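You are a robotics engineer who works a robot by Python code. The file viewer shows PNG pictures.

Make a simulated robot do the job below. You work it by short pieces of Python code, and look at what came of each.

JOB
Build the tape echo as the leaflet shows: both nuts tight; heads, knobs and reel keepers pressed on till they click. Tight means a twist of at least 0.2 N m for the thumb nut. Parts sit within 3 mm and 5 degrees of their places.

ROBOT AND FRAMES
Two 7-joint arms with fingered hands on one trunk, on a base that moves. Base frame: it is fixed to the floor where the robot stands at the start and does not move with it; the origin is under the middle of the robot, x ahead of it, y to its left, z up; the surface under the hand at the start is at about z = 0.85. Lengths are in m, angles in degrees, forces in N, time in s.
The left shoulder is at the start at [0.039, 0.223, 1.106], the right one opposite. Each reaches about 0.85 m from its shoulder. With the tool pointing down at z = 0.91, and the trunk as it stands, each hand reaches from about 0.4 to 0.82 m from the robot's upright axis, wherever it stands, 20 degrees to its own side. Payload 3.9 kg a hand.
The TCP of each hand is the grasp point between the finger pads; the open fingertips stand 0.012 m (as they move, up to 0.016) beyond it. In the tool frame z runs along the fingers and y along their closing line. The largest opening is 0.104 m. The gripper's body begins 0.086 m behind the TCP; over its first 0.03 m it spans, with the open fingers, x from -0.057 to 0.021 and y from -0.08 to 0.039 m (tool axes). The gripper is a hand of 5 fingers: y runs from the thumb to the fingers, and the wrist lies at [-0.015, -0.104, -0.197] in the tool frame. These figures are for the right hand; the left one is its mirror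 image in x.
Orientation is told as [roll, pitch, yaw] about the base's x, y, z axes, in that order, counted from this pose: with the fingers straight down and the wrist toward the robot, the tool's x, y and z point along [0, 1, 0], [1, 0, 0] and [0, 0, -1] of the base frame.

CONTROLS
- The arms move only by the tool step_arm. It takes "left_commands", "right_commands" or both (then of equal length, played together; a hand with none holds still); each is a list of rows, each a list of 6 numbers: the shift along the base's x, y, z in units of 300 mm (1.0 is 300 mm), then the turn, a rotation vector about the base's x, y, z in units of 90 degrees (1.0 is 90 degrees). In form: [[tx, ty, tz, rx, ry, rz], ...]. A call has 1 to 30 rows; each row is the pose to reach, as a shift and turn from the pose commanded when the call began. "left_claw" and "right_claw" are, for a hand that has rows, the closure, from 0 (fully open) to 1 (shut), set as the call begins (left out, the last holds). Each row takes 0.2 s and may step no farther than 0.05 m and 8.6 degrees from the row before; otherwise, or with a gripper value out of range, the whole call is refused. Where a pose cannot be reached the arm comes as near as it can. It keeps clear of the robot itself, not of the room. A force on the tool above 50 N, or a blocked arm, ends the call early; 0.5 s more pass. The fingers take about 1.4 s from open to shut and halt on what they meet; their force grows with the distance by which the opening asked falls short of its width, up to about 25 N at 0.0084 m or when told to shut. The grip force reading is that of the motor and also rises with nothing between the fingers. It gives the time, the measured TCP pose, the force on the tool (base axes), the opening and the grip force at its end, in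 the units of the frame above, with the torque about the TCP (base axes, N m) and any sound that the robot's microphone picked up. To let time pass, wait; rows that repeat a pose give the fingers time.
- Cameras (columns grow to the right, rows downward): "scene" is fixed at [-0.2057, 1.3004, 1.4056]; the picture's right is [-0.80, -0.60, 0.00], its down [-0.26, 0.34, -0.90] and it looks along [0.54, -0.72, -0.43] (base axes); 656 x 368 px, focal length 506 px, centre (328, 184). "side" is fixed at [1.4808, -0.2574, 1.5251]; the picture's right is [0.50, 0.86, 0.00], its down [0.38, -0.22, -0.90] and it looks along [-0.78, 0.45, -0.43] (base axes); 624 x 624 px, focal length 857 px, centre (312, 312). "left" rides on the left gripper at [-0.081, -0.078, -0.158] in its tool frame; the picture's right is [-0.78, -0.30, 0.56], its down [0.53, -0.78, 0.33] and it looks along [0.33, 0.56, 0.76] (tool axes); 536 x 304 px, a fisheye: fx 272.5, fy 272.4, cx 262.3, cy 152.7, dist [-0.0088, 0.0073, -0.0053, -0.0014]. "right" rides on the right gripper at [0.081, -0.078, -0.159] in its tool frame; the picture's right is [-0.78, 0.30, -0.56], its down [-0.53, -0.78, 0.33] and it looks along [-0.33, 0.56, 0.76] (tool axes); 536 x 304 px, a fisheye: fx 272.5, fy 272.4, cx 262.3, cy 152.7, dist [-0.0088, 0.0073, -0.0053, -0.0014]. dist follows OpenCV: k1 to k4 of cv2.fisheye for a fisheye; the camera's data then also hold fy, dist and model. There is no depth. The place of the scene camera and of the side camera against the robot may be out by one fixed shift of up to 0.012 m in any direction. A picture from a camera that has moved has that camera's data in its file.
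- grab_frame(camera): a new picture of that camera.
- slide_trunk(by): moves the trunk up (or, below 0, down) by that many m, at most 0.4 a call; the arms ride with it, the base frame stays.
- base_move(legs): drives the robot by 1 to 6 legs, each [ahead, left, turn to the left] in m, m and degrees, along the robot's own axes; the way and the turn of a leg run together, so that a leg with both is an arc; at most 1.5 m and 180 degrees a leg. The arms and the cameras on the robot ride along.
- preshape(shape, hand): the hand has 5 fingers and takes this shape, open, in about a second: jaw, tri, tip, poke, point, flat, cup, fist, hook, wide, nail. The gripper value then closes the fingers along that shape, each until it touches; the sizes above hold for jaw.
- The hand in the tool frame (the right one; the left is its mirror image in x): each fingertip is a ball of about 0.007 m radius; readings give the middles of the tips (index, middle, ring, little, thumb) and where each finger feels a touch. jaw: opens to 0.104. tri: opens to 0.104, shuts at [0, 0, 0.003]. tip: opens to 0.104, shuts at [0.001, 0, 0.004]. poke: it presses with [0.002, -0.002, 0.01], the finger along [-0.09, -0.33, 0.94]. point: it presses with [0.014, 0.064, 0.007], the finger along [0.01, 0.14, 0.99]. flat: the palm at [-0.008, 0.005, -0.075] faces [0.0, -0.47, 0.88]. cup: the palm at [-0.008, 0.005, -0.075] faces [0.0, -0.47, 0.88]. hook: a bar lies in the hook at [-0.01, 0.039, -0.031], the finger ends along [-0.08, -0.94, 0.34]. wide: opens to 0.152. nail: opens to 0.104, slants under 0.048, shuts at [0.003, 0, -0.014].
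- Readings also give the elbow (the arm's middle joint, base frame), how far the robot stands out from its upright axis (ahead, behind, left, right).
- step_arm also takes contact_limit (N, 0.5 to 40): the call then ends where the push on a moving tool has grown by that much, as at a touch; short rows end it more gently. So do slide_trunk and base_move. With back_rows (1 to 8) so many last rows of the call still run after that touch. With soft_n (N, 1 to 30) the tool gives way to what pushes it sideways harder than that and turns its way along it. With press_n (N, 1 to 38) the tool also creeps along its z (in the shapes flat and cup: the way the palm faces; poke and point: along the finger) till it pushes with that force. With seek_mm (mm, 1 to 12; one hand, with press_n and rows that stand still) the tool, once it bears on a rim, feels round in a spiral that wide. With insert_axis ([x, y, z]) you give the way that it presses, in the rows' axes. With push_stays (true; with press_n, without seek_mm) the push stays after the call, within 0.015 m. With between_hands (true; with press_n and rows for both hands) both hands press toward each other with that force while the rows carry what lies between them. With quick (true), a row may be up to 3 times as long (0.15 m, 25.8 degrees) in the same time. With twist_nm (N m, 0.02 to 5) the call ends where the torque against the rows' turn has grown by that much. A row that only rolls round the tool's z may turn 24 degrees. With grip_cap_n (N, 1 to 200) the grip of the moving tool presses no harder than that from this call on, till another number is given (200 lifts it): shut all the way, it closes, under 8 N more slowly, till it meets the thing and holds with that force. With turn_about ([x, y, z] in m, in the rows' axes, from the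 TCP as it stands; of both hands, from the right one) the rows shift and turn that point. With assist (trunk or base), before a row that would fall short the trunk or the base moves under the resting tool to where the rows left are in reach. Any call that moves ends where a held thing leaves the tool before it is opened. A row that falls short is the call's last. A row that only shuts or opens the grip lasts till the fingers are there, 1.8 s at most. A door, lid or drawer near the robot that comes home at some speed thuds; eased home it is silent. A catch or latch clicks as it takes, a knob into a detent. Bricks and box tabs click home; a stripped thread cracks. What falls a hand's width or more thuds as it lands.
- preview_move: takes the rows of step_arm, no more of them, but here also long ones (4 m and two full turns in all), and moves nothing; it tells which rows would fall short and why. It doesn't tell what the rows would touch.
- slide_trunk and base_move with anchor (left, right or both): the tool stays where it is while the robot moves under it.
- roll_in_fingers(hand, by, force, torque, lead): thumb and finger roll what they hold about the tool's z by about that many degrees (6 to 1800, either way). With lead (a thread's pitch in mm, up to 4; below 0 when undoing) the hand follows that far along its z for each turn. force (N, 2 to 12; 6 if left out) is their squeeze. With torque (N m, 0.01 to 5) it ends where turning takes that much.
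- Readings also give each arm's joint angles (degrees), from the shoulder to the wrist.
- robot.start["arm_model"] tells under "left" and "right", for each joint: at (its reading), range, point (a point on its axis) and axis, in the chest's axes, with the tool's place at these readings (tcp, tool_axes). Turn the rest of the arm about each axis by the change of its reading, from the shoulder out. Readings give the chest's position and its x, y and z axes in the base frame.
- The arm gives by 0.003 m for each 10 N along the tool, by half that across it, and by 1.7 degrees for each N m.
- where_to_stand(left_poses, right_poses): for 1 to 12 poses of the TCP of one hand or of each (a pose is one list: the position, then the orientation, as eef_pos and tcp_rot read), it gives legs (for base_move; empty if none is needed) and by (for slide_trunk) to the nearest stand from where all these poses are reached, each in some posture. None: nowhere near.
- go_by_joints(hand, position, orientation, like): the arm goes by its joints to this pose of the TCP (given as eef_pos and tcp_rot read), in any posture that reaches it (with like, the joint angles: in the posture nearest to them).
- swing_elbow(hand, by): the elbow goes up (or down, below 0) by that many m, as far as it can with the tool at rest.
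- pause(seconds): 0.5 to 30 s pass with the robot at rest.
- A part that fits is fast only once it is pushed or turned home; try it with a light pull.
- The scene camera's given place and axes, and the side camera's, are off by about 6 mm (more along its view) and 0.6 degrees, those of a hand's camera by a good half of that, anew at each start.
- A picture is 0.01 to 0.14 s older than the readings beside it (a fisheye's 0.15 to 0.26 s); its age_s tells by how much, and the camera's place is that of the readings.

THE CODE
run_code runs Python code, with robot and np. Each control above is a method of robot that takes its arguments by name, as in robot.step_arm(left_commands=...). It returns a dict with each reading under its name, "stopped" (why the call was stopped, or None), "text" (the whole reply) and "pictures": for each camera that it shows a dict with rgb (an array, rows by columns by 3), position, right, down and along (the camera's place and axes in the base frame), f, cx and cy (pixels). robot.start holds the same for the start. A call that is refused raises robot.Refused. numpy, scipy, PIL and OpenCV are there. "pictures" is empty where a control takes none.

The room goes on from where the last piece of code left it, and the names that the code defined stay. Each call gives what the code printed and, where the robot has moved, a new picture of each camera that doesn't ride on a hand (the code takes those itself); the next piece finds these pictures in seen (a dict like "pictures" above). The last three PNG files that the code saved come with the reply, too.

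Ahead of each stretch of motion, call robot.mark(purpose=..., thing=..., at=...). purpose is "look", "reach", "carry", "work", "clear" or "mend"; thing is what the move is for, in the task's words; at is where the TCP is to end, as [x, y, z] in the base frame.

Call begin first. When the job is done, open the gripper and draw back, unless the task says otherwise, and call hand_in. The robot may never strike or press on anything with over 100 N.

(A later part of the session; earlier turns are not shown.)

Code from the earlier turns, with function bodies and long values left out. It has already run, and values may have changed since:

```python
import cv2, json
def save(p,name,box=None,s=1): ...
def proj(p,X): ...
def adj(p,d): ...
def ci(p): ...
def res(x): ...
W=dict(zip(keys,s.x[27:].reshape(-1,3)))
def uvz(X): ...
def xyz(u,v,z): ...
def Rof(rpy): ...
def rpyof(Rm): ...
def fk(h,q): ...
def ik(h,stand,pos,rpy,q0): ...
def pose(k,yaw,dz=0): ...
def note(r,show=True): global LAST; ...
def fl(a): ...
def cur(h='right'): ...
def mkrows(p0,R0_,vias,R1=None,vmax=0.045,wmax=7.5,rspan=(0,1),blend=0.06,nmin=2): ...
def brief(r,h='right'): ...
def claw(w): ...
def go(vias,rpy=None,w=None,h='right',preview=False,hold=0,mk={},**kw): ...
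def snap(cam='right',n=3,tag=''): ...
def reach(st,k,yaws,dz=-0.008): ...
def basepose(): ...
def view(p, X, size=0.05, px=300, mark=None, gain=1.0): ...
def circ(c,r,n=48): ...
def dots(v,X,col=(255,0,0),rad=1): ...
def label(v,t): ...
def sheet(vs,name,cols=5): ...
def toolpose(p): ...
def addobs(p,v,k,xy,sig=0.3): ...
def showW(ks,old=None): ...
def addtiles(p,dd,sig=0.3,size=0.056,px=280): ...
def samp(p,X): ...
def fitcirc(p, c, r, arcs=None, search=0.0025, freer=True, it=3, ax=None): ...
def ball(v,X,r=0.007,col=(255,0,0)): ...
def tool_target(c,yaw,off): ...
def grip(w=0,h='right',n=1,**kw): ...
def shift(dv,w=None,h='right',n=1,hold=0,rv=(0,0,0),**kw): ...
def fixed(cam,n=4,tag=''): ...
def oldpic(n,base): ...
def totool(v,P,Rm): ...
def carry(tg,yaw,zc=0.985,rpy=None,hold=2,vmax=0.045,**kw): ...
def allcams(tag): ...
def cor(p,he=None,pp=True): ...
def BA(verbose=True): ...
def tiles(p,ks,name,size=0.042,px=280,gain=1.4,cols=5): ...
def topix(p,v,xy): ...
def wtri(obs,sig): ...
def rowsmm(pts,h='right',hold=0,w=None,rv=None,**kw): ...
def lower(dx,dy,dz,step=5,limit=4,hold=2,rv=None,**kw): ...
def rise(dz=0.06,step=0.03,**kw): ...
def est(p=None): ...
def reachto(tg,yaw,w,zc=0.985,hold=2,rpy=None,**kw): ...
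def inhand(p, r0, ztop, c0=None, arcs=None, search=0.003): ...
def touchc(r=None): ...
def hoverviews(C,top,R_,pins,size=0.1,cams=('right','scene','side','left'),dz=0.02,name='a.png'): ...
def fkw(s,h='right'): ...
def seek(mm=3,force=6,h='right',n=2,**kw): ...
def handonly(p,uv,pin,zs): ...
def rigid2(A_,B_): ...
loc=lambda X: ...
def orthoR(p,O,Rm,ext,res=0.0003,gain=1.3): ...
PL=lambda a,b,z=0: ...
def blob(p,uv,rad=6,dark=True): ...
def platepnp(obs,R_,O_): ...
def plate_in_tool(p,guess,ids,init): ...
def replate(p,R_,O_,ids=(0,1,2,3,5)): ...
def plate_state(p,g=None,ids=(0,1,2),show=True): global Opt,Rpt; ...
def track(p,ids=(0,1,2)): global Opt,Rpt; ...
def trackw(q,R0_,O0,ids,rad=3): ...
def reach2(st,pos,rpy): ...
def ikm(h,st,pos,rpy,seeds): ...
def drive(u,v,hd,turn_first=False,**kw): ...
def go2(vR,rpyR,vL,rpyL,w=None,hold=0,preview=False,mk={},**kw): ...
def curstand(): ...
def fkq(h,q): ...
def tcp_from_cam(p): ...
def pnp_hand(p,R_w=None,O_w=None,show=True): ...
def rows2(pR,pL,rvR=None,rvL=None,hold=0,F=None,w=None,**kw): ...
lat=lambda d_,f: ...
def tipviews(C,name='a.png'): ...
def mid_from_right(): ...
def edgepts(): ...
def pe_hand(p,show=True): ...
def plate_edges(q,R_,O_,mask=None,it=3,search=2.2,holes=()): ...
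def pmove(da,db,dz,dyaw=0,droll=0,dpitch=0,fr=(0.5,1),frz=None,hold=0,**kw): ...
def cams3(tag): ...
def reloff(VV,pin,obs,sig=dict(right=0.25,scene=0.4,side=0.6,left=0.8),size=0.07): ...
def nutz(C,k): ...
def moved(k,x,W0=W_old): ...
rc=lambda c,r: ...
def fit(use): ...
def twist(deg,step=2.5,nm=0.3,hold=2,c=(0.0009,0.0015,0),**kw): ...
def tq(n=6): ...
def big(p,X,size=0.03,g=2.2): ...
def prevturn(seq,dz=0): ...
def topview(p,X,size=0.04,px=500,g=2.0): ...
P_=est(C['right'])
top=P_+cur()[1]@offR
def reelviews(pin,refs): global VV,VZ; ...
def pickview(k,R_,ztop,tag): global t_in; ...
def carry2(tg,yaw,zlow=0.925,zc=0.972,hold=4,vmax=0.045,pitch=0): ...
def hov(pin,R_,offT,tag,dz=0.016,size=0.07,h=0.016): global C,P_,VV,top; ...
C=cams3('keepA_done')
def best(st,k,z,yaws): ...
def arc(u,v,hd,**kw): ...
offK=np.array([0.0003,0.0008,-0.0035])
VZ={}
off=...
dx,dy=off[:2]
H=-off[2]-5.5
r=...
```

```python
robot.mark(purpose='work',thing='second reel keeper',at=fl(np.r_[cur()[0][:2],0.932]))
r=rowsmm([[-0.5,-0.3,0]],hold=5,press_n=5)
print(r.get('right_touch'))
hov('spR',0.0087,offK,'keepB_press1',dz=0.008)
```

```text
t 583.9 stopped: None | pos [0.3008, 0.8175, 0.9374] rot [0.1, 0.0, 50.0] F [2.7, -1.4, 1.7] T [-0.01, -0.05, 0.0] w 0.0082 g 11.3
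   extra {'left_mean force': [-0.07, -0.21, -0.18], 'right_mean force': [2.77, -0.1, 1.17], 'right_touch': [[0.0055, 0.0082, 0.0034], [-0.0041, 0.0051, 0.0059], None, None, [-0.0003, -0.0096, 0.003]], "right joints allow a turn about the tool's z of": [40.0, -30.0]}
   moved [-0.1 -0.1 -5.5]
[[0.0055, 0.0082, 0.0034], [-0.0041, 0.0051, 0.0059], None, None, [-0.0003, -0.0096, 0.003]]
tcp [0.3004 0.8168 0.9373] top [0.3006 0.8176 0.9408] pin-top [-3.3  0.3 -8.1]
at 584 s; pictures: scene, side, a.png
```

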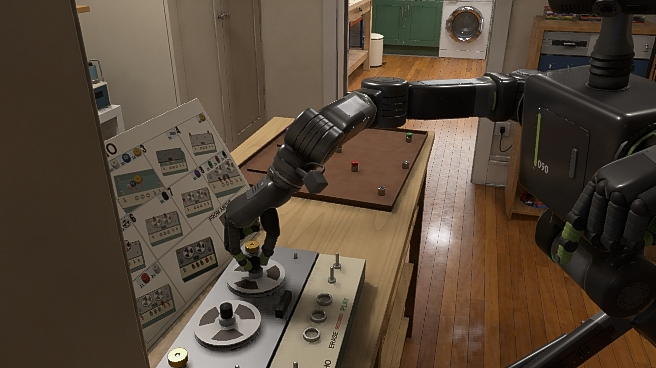

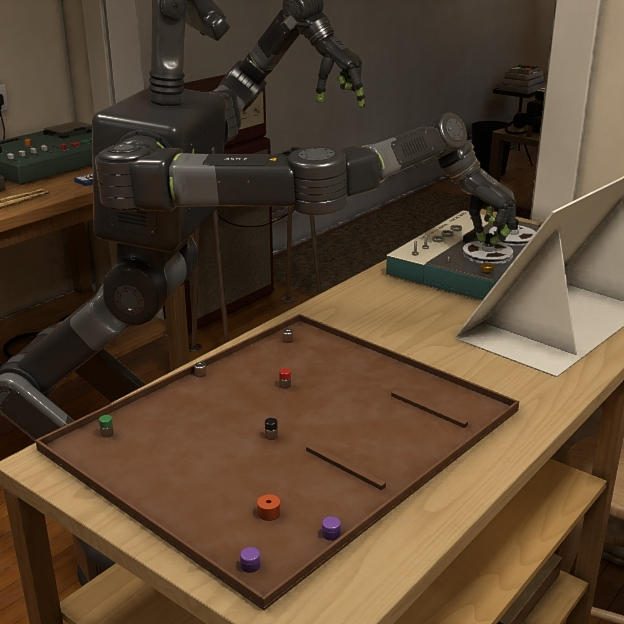

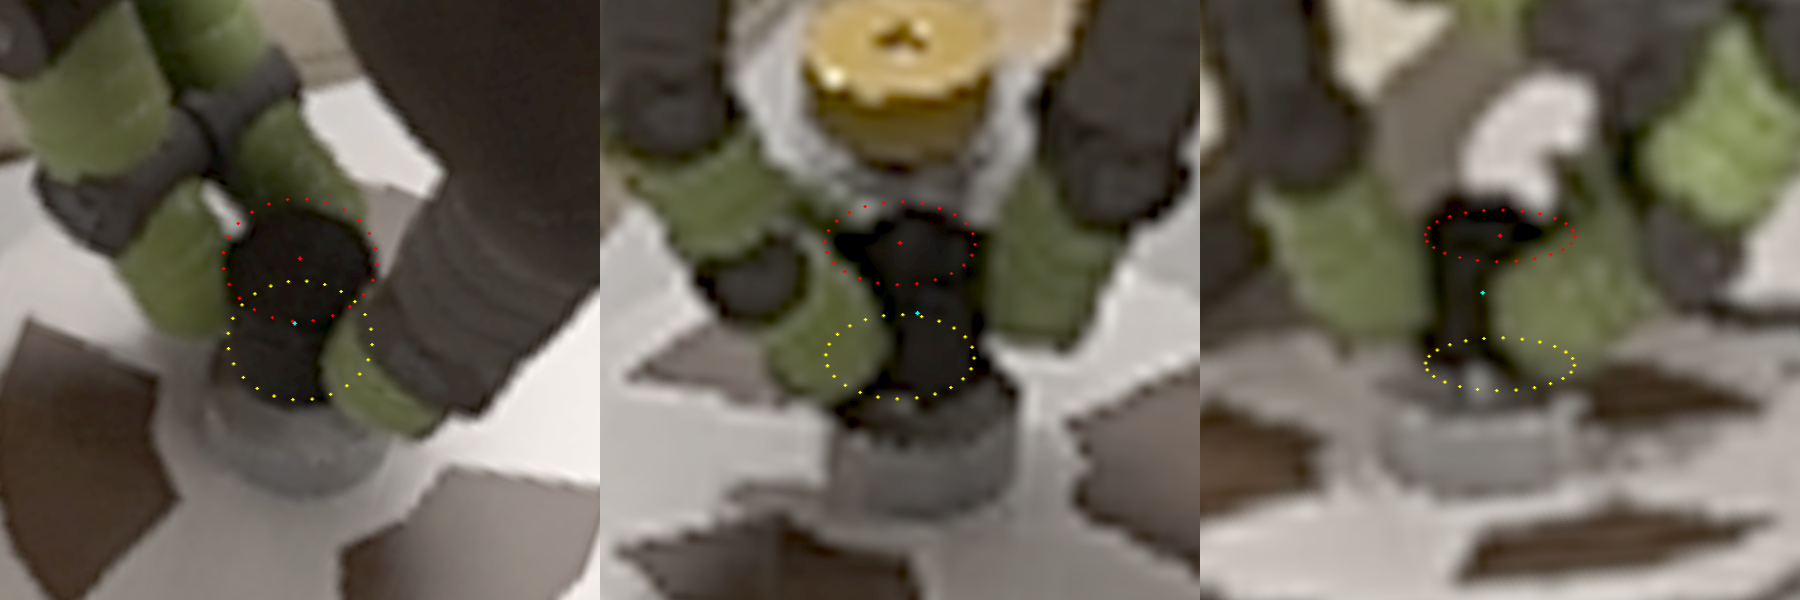

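```python
r=rowsmm([[1.5,0,0]],hold=6,press_n=12)
print(r.get('right_touch'))
hov('spR',0.0087,offK,'keepB_press2',dz=0.008)
```

```text
t 585.5 stopped: None | pos [0.3009, 0.8172, 0.9321] rot [0.1, -0.5, 50.0] F [2.4, -0.2, 11.2] T [0.01, -0.08, 0.04] w 0.0083 g 11.0
   extra {'left_mean force': [0.03, -0.12, 0.06], 'right_mean force': [2.34, -0.17, 8.36], 'right_touch': [[0.0056, 0.0074, 0.0037], [-0.0041, 0.0057, 0.0064], None, None, [-0.0001, -0.0089, 0.0026]], "right joints allow a turn about the tool's z of": [40.0, -30.0], 'heard': 'snap'}
   moved [ 0.1 -0.3 -5.3]
[[0.0056, 0.0074, 0.0037], [-0.0041, 0.0057, 0.0064], None, None, [-0.0001, -0.0089, 0.0026]]
tcp [0.3006 0.8169 0.9322] top [0.3008 0.8177 0.9357] pin-top [-3.5  0.3 -3. ]
at 586 s; pictures: scene, side, a.png
```

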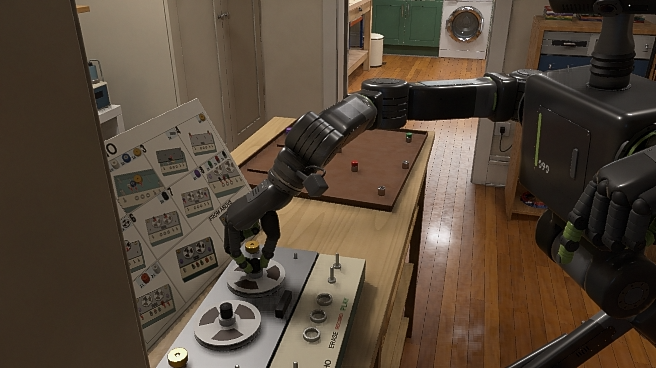

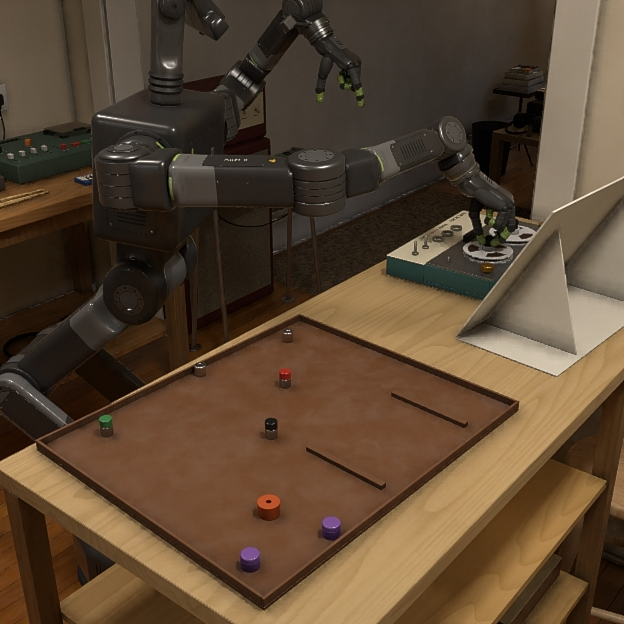

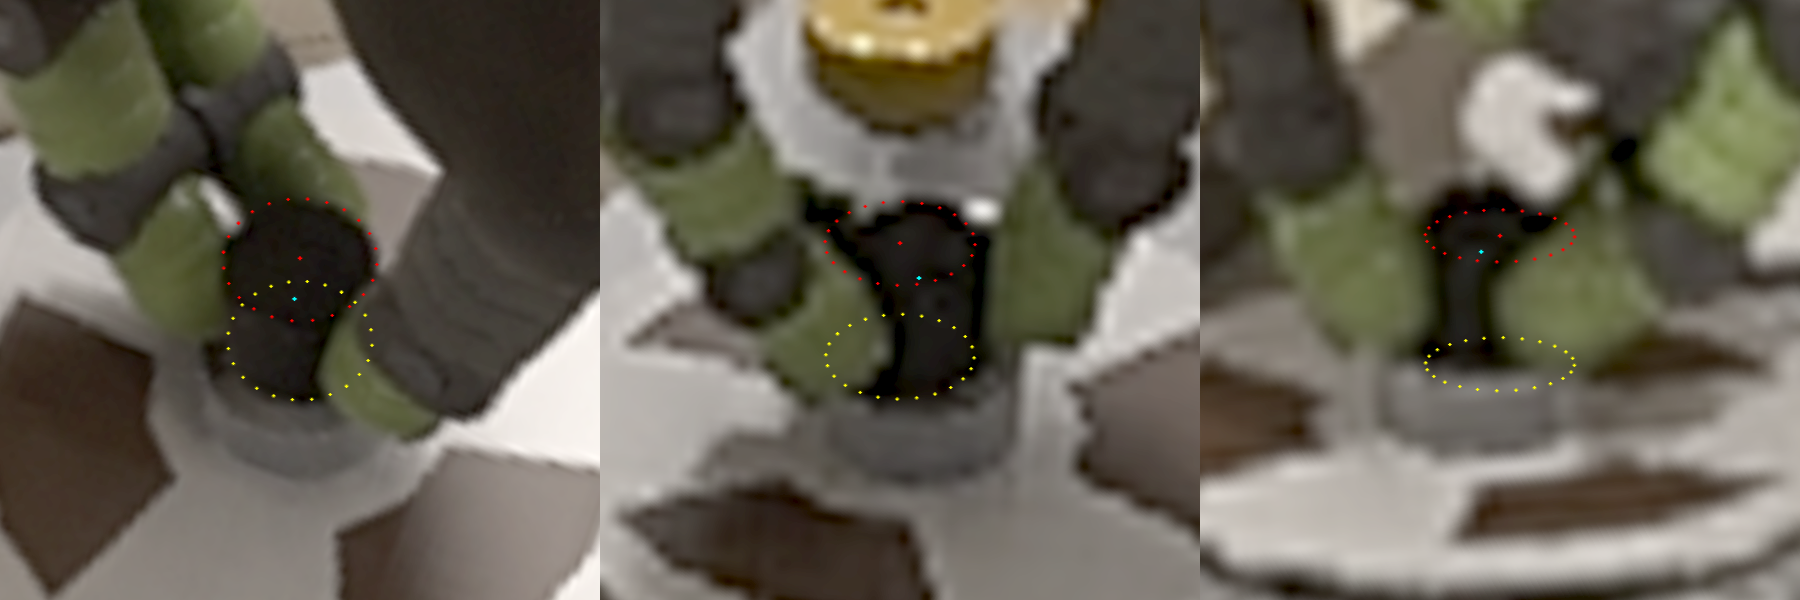

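```python
def pull(mm):
    r=rowsmm([[0,0,mm/3],[0,0,mm*2/3],[0,0,mm]],hold=2); print(r.get('right_touch')); return r
r=pull(9.0)
```

```text
t 586.9 stopped: None | pos [0.3003, 0.8174, 0.9343] rot [0.1, 0.0, 50.0] F [0.5, -0.2, -0.7] T [0.04, -0.01, 0.02] w 0.0083 g 10.5
   extra {'left_mean force': [0.06, -0.32, -0.25], 'right_mean force': [1.01, 0.03, -0.29], 'right_touch': [[0.0061, 0.0065, 0.0035], [-0.0048, 0.0042, 0.0064], None, None, [0.0006, -0.0093, 0.0015]], "right joints allow a turn about the tool's z of": [40.0, -30.0]}
   moved [-0.6  0.2  2.2]
[[0.0061, 0.0065, 0.0035], [-0.0048, 0.0042, 0.0064], None, None, [0.0006, -0.0093, 0.0015]]
at 587 s; pictures: scene, side
```

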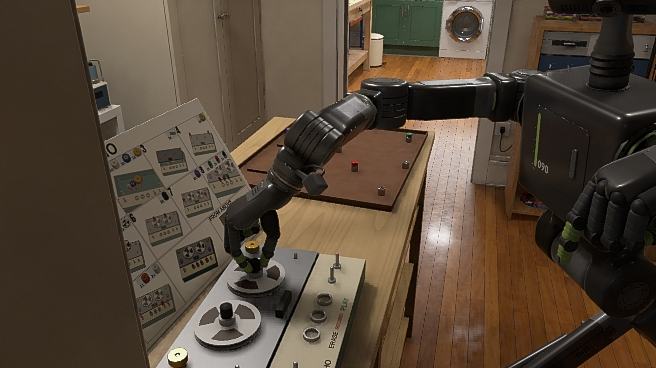

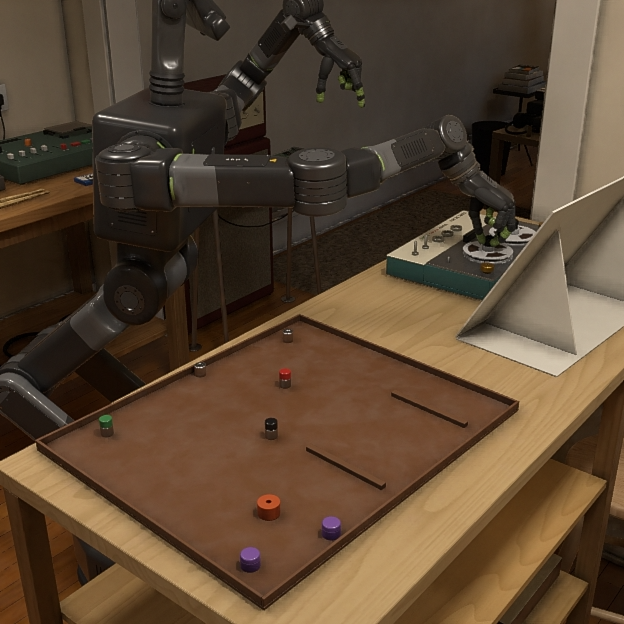

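```python
r=rowsmm([[0,0,2.2]],hold=2); print(r.get('right_touch'))
```

```text
t 587.8 stopped: None | pos [0.3007, 0.8173, 0.9348] rot [0.1, 0.0, 50.0] F [1.7, -0.5, -6.1] T [0.01, -0.08, 0.08] w 0.0082 g 10.9
   extra {'left_mean force': [-0.01, -0.03, -0.08], 'right_mean force': [1.06, -0.39, -4.92], 'right_touch': [[0.0062, 0.008, 0.0036], [-0.0051, 0.004, 0.0071], None, None, [0.0007, -0.0087, 0.0016]], "right joints allow a turn about the tool's z of": [40.0, -30.0]}
   moved [ 0.4 -0.1  0.5]
[[0.0062, 0.008, 0.0036], [-0.0051, 0.004, 0.0071], None, None, [0.0007, -0.0087, 0.0016]]
at 588 s; pictures: scene, side
```

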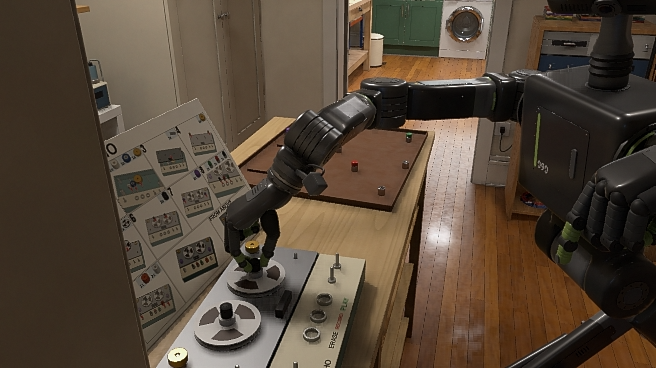

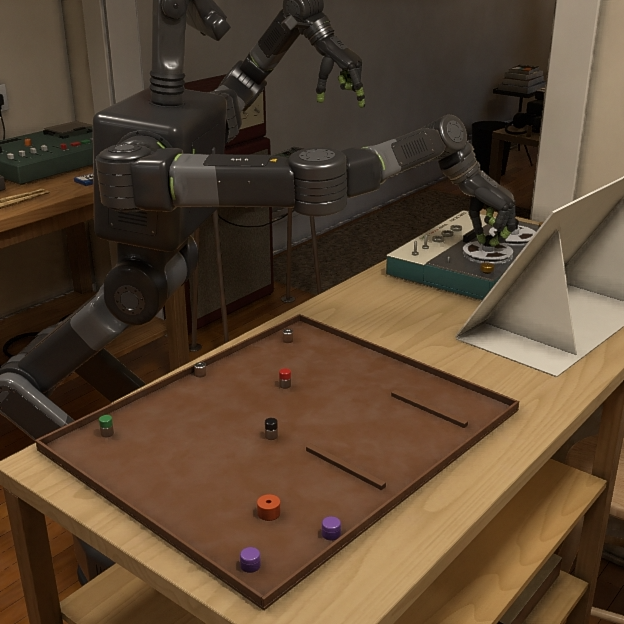

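```python
p=cur()[0]
robot.mark(purpose='clear',thing='second reel keeper',at=fl(p+[0,0,0.05]))
r=rowsmm([[0,0,-2.5],[0,0,-2.5],[0,0,-1],[0,0,8],[0,0,28],[0,0,48]],w=0.04)
C=cams3('keepB_done')
vs=[view(cor(C[c]),np.r_[W['spR'][:2],0.925],0.07,500,gain=1.4) for c in ('right','scene','side')]
for v in vs: dots(v,circ(np.r_[W['spR'][:2],0.9378],0.0087,24)); dots(v,circ(np.r_[W['spR'][:2],0.921],0.012,24),(0,255,255))
sheet(vs,'a.png',3)
def plan_view(p,X,z,size=0.24,px=800,g=1.4):
    gx=(np.arange(px)-(px-1)/2)*size/px; a=uvz(X)
    U=a[0]-gx[:,None]+0*gx[None,:]; V=a[1]-gx[None,:]+0*gx[:,None]
    c_,s_=np.cos(np.radians(20)),np.sin(np.radians(20))
    P=np.stack([U*c_-V*s_,U*s_+V*c_,np.full_like(U,z)],-1)
    uv=proj(cor(p),P).astype(np.float32); im=cv2.remap(p['rgb'],uv[...,0],uv[...,1],cv2.INTER_CUBIC)
    im=(255*(im/255.)**(1/g)).astype(np.uint8)
    def px_(Q): b=uvz(Q); return ((a[1]-b[1])*px/size+(px-1)/2,(a[0]-b[0])*px/size+(px-1)/2)
    return im,px_
Xc=xyz(0.78,-0.18,0)
im,f=plan_view(C['side'],Xc,0.865)
for k,R_ in (('purpA',.0115),('purpB',.0115),('orange',.0145)):
    q=f(W[k]); cv2.circle(im,(int(q[0]),int(q[1])),int(R_*800/0.24),(255,255,0),1)
save(im,'b.png')
```

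```text
t 589.5 stopped: None | pos [0.2991, 0.8166, 0.985] rot [0.1, 0.1, 50.0] F [-0.1, 0.0, 0.3] T [-0.01, 0.03, -0.01] w 0.0388 g 0.0
   extra {"right joints allow a turn about the tool's z of": [40.0, -30.0]}
   moved [-1.6 -0.7 50.2]
at 590 s; pictures: scene, side, a.png, b.png
```

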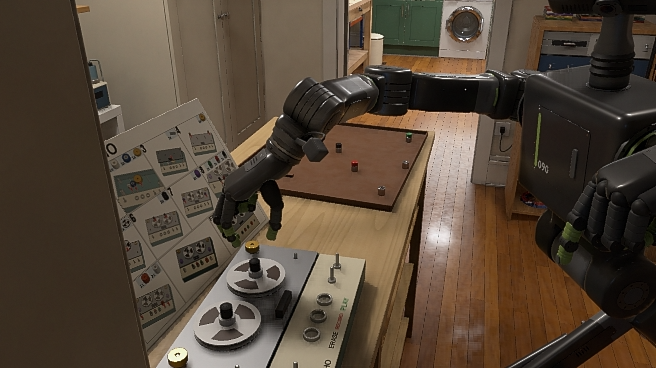

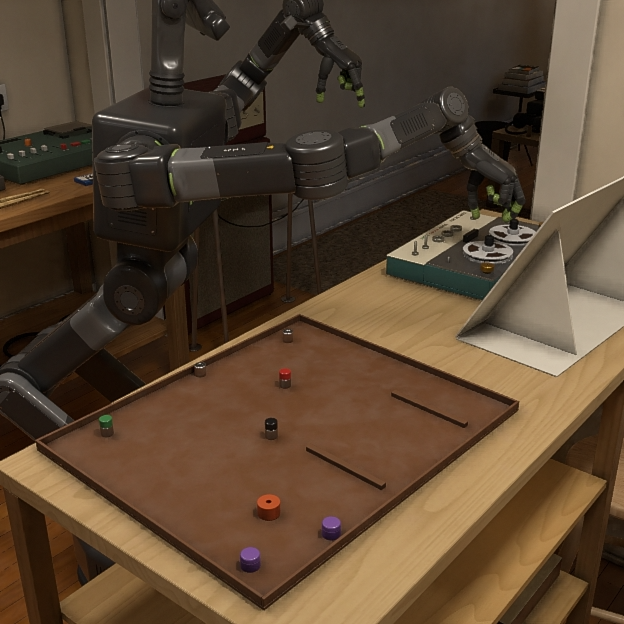

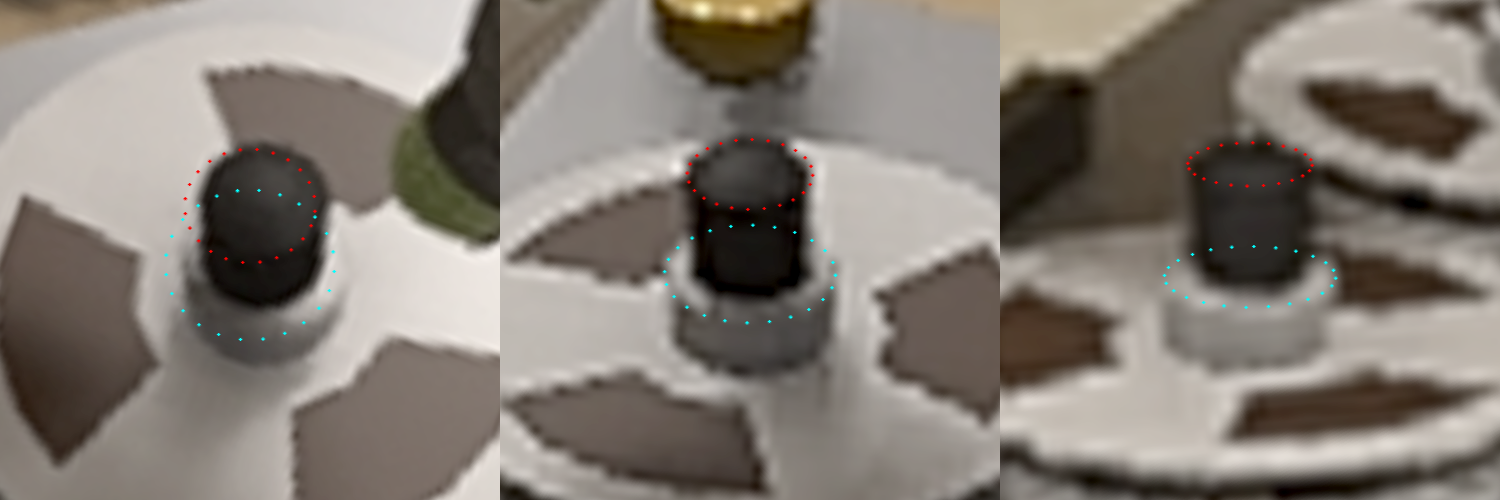

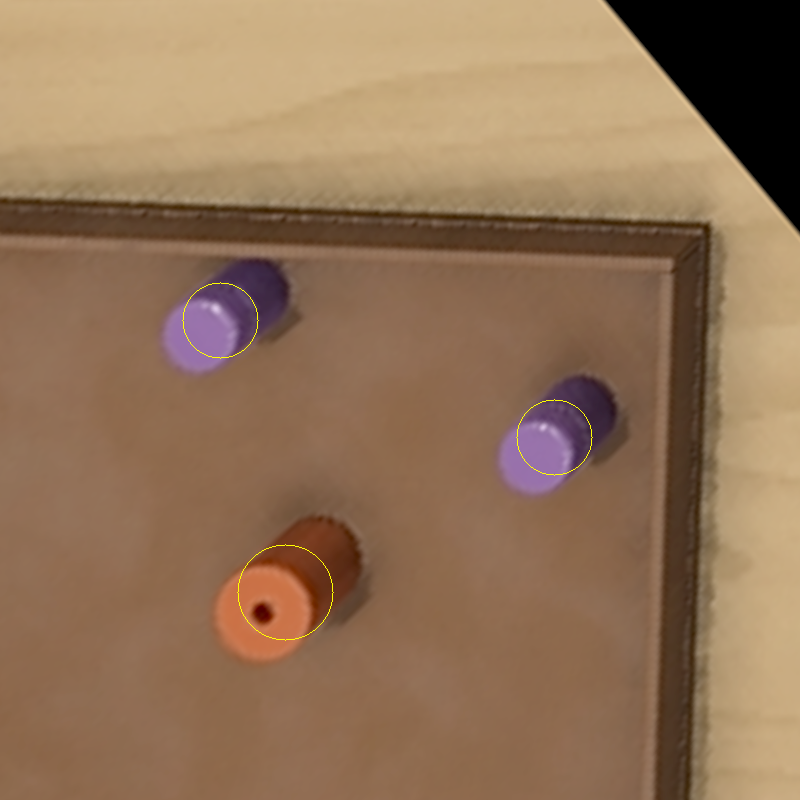

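```python
for yaw in (-45,-42,-35): print('A',yaw,reach2(curstand(),np.r_[W['purpA'][:2],0.869],[0,0,yaw]))
for yaw in (-30,-20,-10): print('B',yaw,reach2(curstand(),np.r_[W['purpB'][:2],0.869],[0,0,yaw]))
tg=np.r_[W['purpB'][:2]+[0.0005,0],0.8695]
robot.mark(purpose='reach',thing='first purple guide',at=fl(tg))
r=note(robot.preshape(shape='tip',hand='right')); brief(r)
viasP=[xyz(0.56,0.33,0.975),np.r_[tg[:2],0.93],tg]
go(viasP,[0,0,-22],preview=True,mk=dict(rspan=(0.03,0.85),blend=0.06))
```

```text
A -45 ([93.0, 54.0, -99.0, 24.0, -115.0, 68.0, -110.0], np.float64(0.0), 22)
A -42 ([93.0, 57.0, -98.0, 28.0, -116.0, 67.0, -111.0], np.float64(0.0), 26)
A -35 ([93.0, 61.0, -97.0, 34.0, -117.0, 65.0, -115.0], np.float64(0.0), 32)
B -30 ([90.0, 70.0, -91.0, 32.0, -112.0, 57.0, -132.0], np.float64(0.0), 30)
B -20 ([88.0, 73.0, -88.0, 34.0, -107.0, 53.0, -144.0], np.float64(0.0), 28)
B -10 ([87.0, 74.0, -86.0, 33.0, -99.0, 50.0, -159.0], np.float64(0.0), 13)
t 590.4 stopped: None | pos [0.2993, 0.8167, 0.9848] rot [0.1, 0.0, 50.0] F [-0.5, -0.4, 0.3] T [-0.01, 0.02, -0.02] w 0.0952 g 0.1
25 rows; every row is in reach
right fingertips at the last pose, as now bent (base frame): [[0.852, 0.031, 0.865], [0.794, 0.044, 0.916], [0.785, 0.03, 0.925], [0.78, 0.021, 0.931], [0.746, 0.073, 0.867]]
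at 591 s; pictures: scene, side
```

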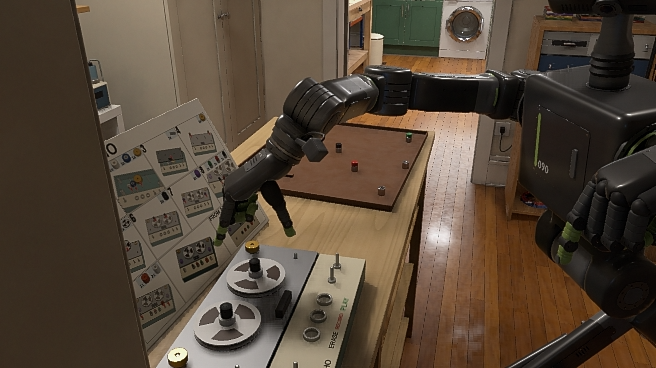

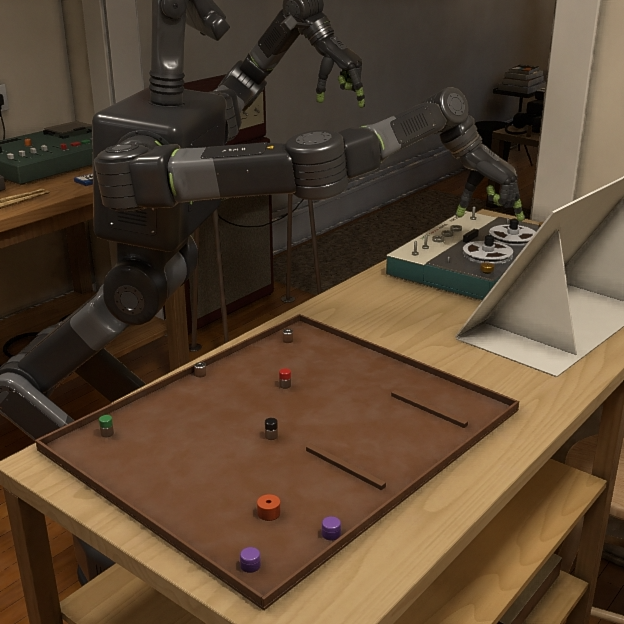

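```python
r=go(viasP,[0,0,-22],w=0.037,hold=4,mk=dict(rspan=(0.03,0.85),blend=0.06)); print(r['right_joint angles'],r.get('right_touch'))
t=pickview('purpB',0.0115,0.8722,'purpB_around')
```

```text
t 599.7 stopped: None | pos [0.8013, 0.0517, 0.8704] rot [0.0, 0.0, -21.8] F [0.0, -0.4, -0.3] T [-0.03, -0.01, 0.01] w 0.0366 g 0.1
   extra {'left_mean force': [0.14, -0.16, -0.05], 'right_mean force': [-0.2, -0.16, -0.04], "right joints allow a turn about the tool's z of": [20.0, -20.0]}
[86.8, 73.0, -83.2, 35.4, -112.1, 55.9, -141.3] None
top centre [0.7978 0.0504 0.8722] r 10.62 e 0.06 in tool [-0.5 -1.1 -2.4]
est [0.8001 0.0511 0.8701]
at 600 s; pictures: scene, side, a.png
```

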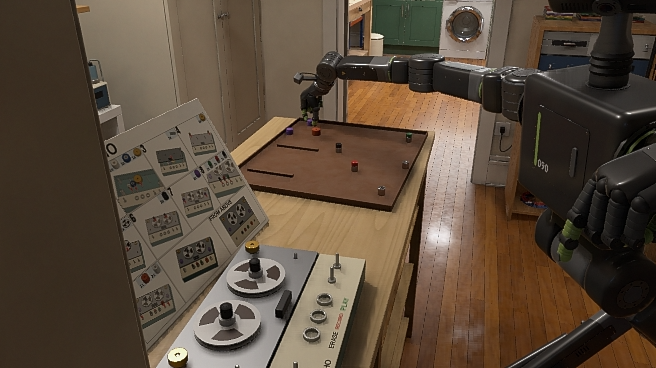

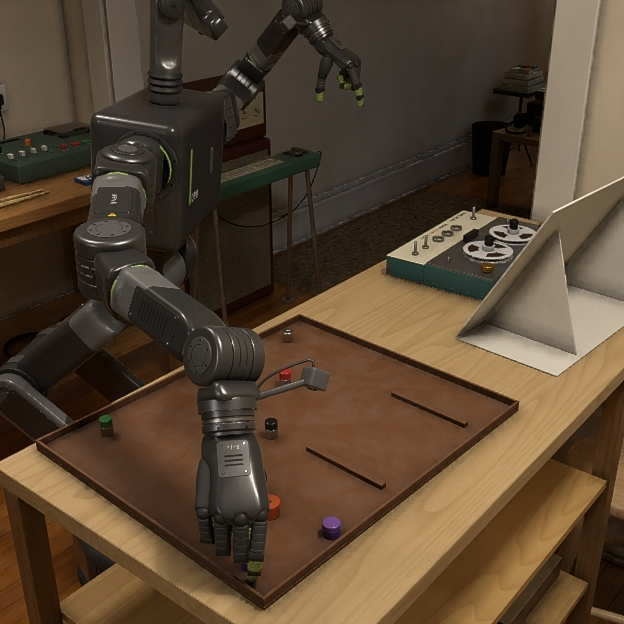

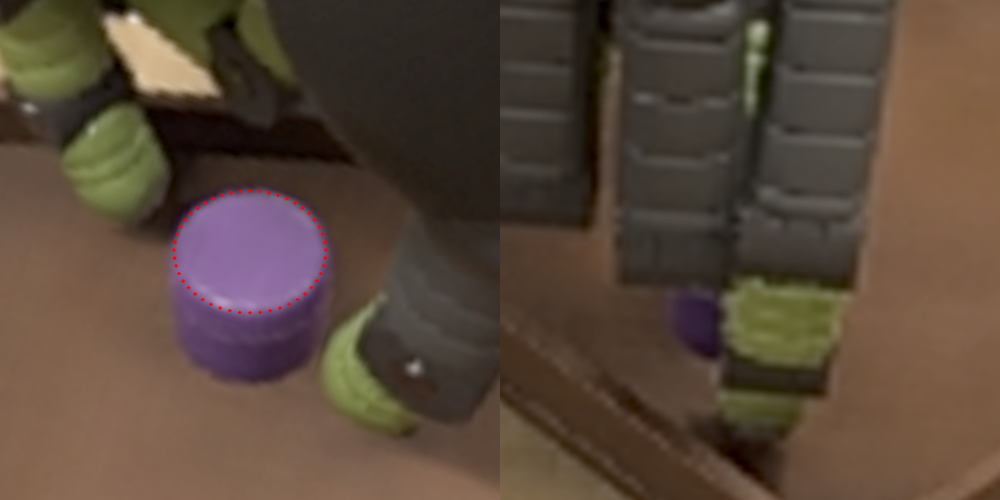

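```python
d=Rof([0,0,-22])@np.array([-0.7,-1.1,0.8])
r=rowsmm([d],hold=6,w=0,grip_cap_n=10); print(r['right_fingertips'],r.get('right_touch'))
t=pickview('purpB',0.0106,0.8722,'purpB_grip')
```

```text
t 601.5 stopped: None | pos [0.8003, 0.05, 0.8691] rot [0.0, 0.0, -21.9] F [-0.1, 0.0, 1.1] T [0.01, -0.01, 0.0] w 0.0163 g 10.0
   extra {'left_mean force': [0.12, 0.19, -0.03], 'right_mean force': [-0.18, -0.08, -0.13], 'right_touch': [[-0.0001, 0.0112, 0.0024], None, None, None, [0.0003, -0.0102, 0.0008]], "right joints allow a turn about the tool's z of": [30.0, -20.0]}
   moved [-1.  -1.7 -1.3]
[[0.0002, 0.0155, 0.0038], [-0.008, -0.0035, -0.0556], [-0.0246, -0.006, -0.0629], [-0.0366, -0.0078, -0.0679], [0.0001, -0.0158, 0.0028]] [[-0.0001, 0.0112, 0.0024], None, None, None, [0.0003, -0.0102, 0.0008]]
top centre [0.8    0.049  0.8722] r 10.47 e 0.08 in tool [-1.6  1.3 -2.8]
est [0.7999 0.0505 0.8693]
at 602 s; pictures: scene, side, a.png
```

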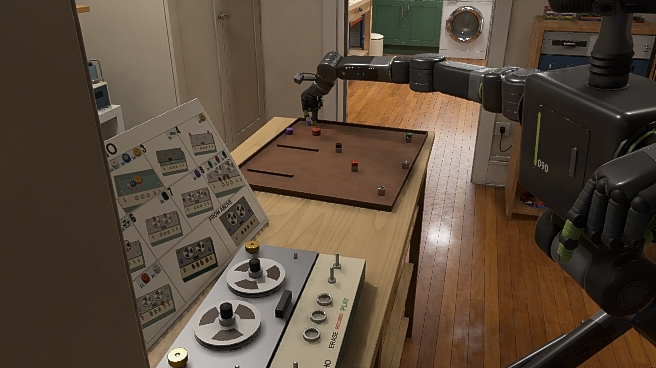

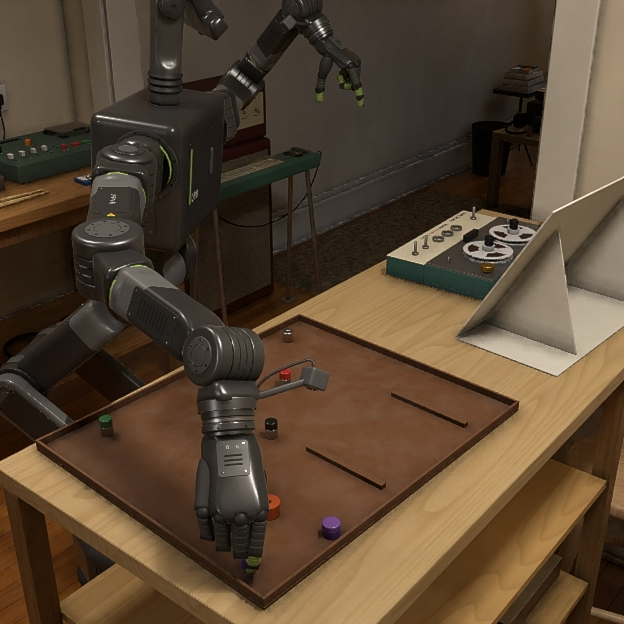

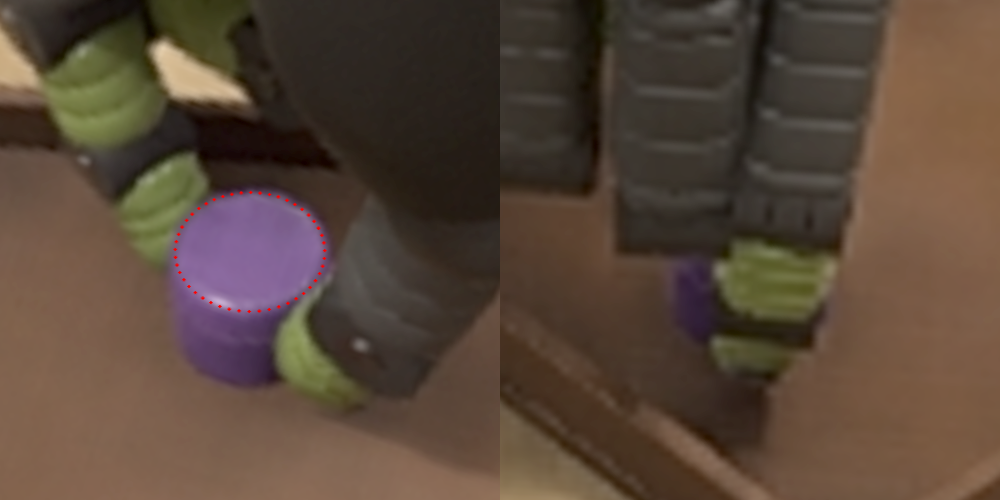

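```python
offP=np.array([-0.0007,0.0006,-0.003])
tg=tool_target(np.r_[W['gR'][:2],0.9435],40,offP)
robot.mark(purpose='carry',thing='first purple guide',at=fl(np.r_[tg[:2],0.914]))
p0=cur()[0]
vias=[np.r_[p0[:2],0.92],xyz(0.56,0.30,0.95),np.r_[tg[:2],0.957],tg]
mk=dict(rspan=(0.08,0.85),blend=0.05,vmax=0.047)
n=len(mkrows(p0,cur()[1],vias,Rof([0,0,40]),**mk)); print(n)
r=go(vias,[0,0,40],hold=min(6,30-n),mk=mk); print(r['right_joint angles'],r.get('right_touch'))
def hov2(pin,R_,offT,tag,h,size=0.06,px=660,gain=1.6,dz=0.02):
    global C,top,VZ,P_
    C=cams3(tag); P_=est(C['right']); top=P_+cur()[1]@np.array(offT); print('tcp',np.round(P_,4),'top',np.round(top,4),'pin-top',np.round((W[pin]-top)*1000,1))
    VZ={}
    for k in ('right','scene','side'):
        v=view(cor(C[k]),top-[0,0,dz],size,px,gain=gain); dots(v,circ(top,R_,24)); dots(v,top,rad=1.5); dots(v,circ(top-[0,0,h],R_,24),(255,255,0)); dots(v,[W[pin]],(0,255,255),1.5); VZ[k]=v
        print(k,np.round(v['right'],2),np.round(v['along'],2),np.round(proj(v,top)),np.round(proj(v,W[pin])))
    sheet(list(VZ.values()),'a.png',3)
hov2('gR',0.0113,offP,'purpB_hover',0.018)
```

```text
23
t 608.2 stopped: None | pos [0.2852, 0.7312, 0.9391] rot [-0.2, 0.0, 39.8] F [-1.2, -1.4, 0.7] T [-0.01, 0.0, 0.02] w 0.0149 g 10.1
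   extra {'left_mean force': [-0.17, -0.23, 0.12], 'right_mean force': [-0.07, -0.06, -0.28], 'right_touch': [[0.0001, 0.0108, 0.0032], None, None, None, [0.0, -0.0109, 0.0018]], "right joints allow a turn about the tool's z of": [80.0, -60.0]}
[99.0, 11.6, -86.9, 84.6, -124.1, 87.5, -100.1] [[0.0001, 0.0108, 0.0032], None, None, None, [0.0, -0.0109, 0.0018]]
tcp [0.2848 0.7309 0.9392] top [0.2857 0.7308 0.9422] pin-top [  1.2  -1.8 -31.5]
right [-0.1 -1.   0. ] [ 0.56 -0.05 -0.83] [330. 195.] [348. 385.]
scene [-0.75 -0.66  0.  ] [ 0.56 -0.63 -0.54] [330. 142.] [333. 422.]
side [ 0.64  0.77 -0.  ] [-0.72  0.6  -0.36] [330. 124.] [322. 455.]
at 608 s; pictures: scene, side, a.png
```

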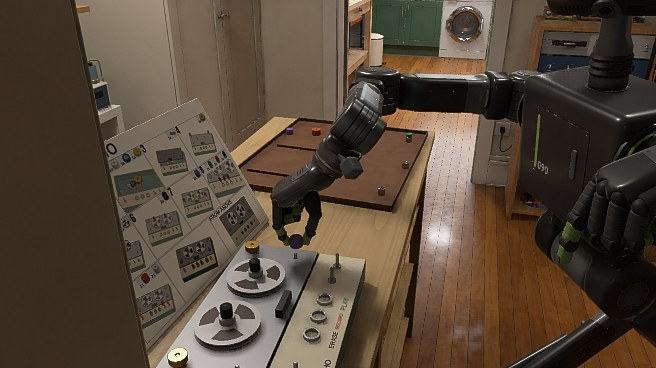

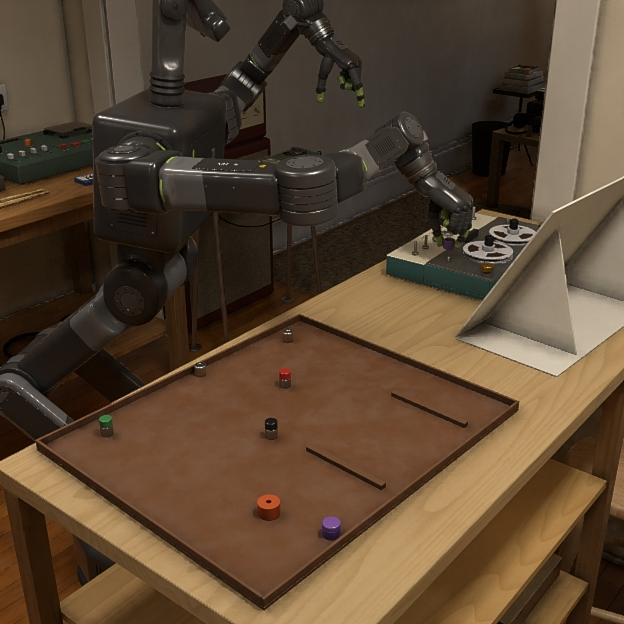

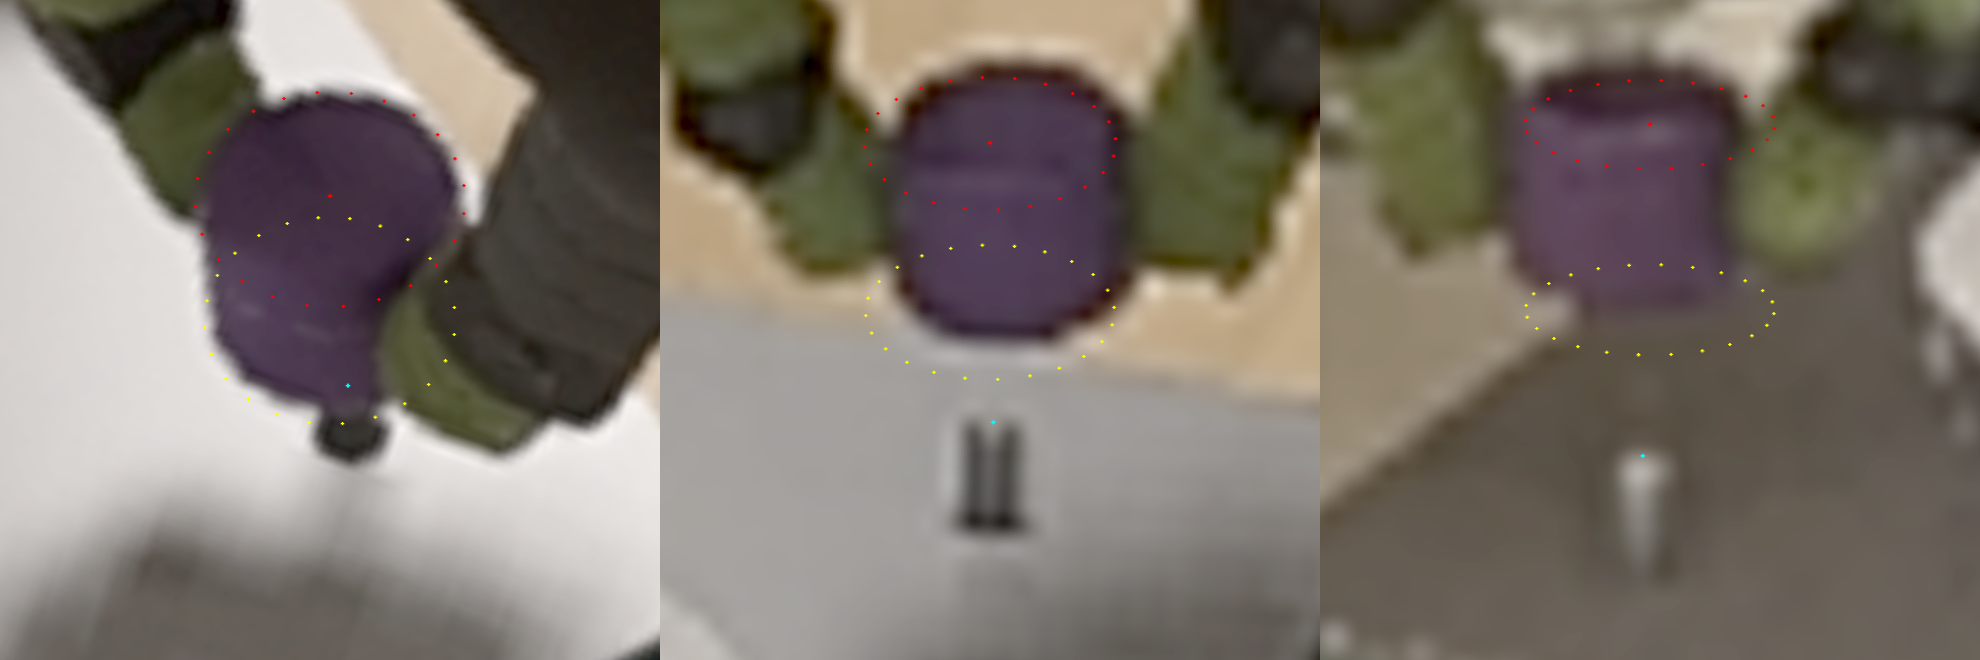

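```python
b=proj(VZ['right'],np.r_[W['gR'][:2],0.899]); t_=proj(VZ['right'],W['gR']); pinr=np.array([351,433])+t_-b; print(pinr)
off=reloff(VZ,W['gR'],{'right':((331,197),pinr),'scene':((352,120),(332,420)),'side':((305,102),(322,460))},size=0.055)
```

```text
[351.75501711 369.49903851]
part top [0.2822 0.7312 0.9447] res px [[1.7, -2.86], [2.13, 11.22], [3.5, -11.51]] sd [0.33 0.22 0.37] offset [  4.63  -2.26 -34.05]
at 608 s; pictures: none, as the robot has not moved
```

```python
def down(dx,dy,H,limit=3,first=(3,7,11,14.5)):
    zs=list(first)
    while zs[-1]+3.2<H: zs.append(zs[-1]+3)
    zs.append(H)
    f=[0.5]+[1]*len(zs)
    return rowsmm([[dx*f[i],dy*f[i],-z] for i,z in enumerate(zs)],hold=2,contact_limit=limit)
r=down(4.2,-2.2,26.0)
print(r.get('right_touch'))
hov2('gR',0.0113,offP,'purpB_low',0.018,dz=0.01)
```

```text
t 610.2 stopped: stopped in row 8 (right hand): the force on the tool changed by as much as was asked; the commanded pose now lies on the row's line, as far along as the tool got | pos [0.2902, 0.7275, 0.9226] rot [-0.2, 0.0, 39.8] F [-0.1, 0.2, 1.0] T [0.03, 0.0, 0.0] w 0.0149 g 9.8
   extra {'right_touch': [[0.0002, 0.0107, 0.0031], None, None, None, [-0.0002, -0.0099, 0.0019]], "right joints allow a turn about the tool's z of": [80.0, -50.0], 'stopped in row 8 (right hand)': "the force on the tool changed by as much as was asked; the commanded pose now lies on the row's line, as far along as the tool got"}
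   moved [  5.   -3.7 -16.5]
[[0.0002, 0.0107, 0.0031], None, None, None, [-0.0002, -0.0099, 0.0019]]
tcp [0.2896 0.7271 0.9223] top [0.2905 0.727  0.9253] pin-top [ -3.6   2.  -14.6]
right [-0.1 -1.   0. ] [ 0.58 -0.06 -0.81] [330. 262.] [312. 393.]
scene [-0.75 -0.66  0.  ] [ 0.56 -0.63 -0.54] [330. 237.] [345. 395.]
side [ 0.64  0.77 -0.  ] [-0.71  0.59 -0.37] [329. 227.] [321. 360.]
at 610 s; pictures: scene, side, a.png
```

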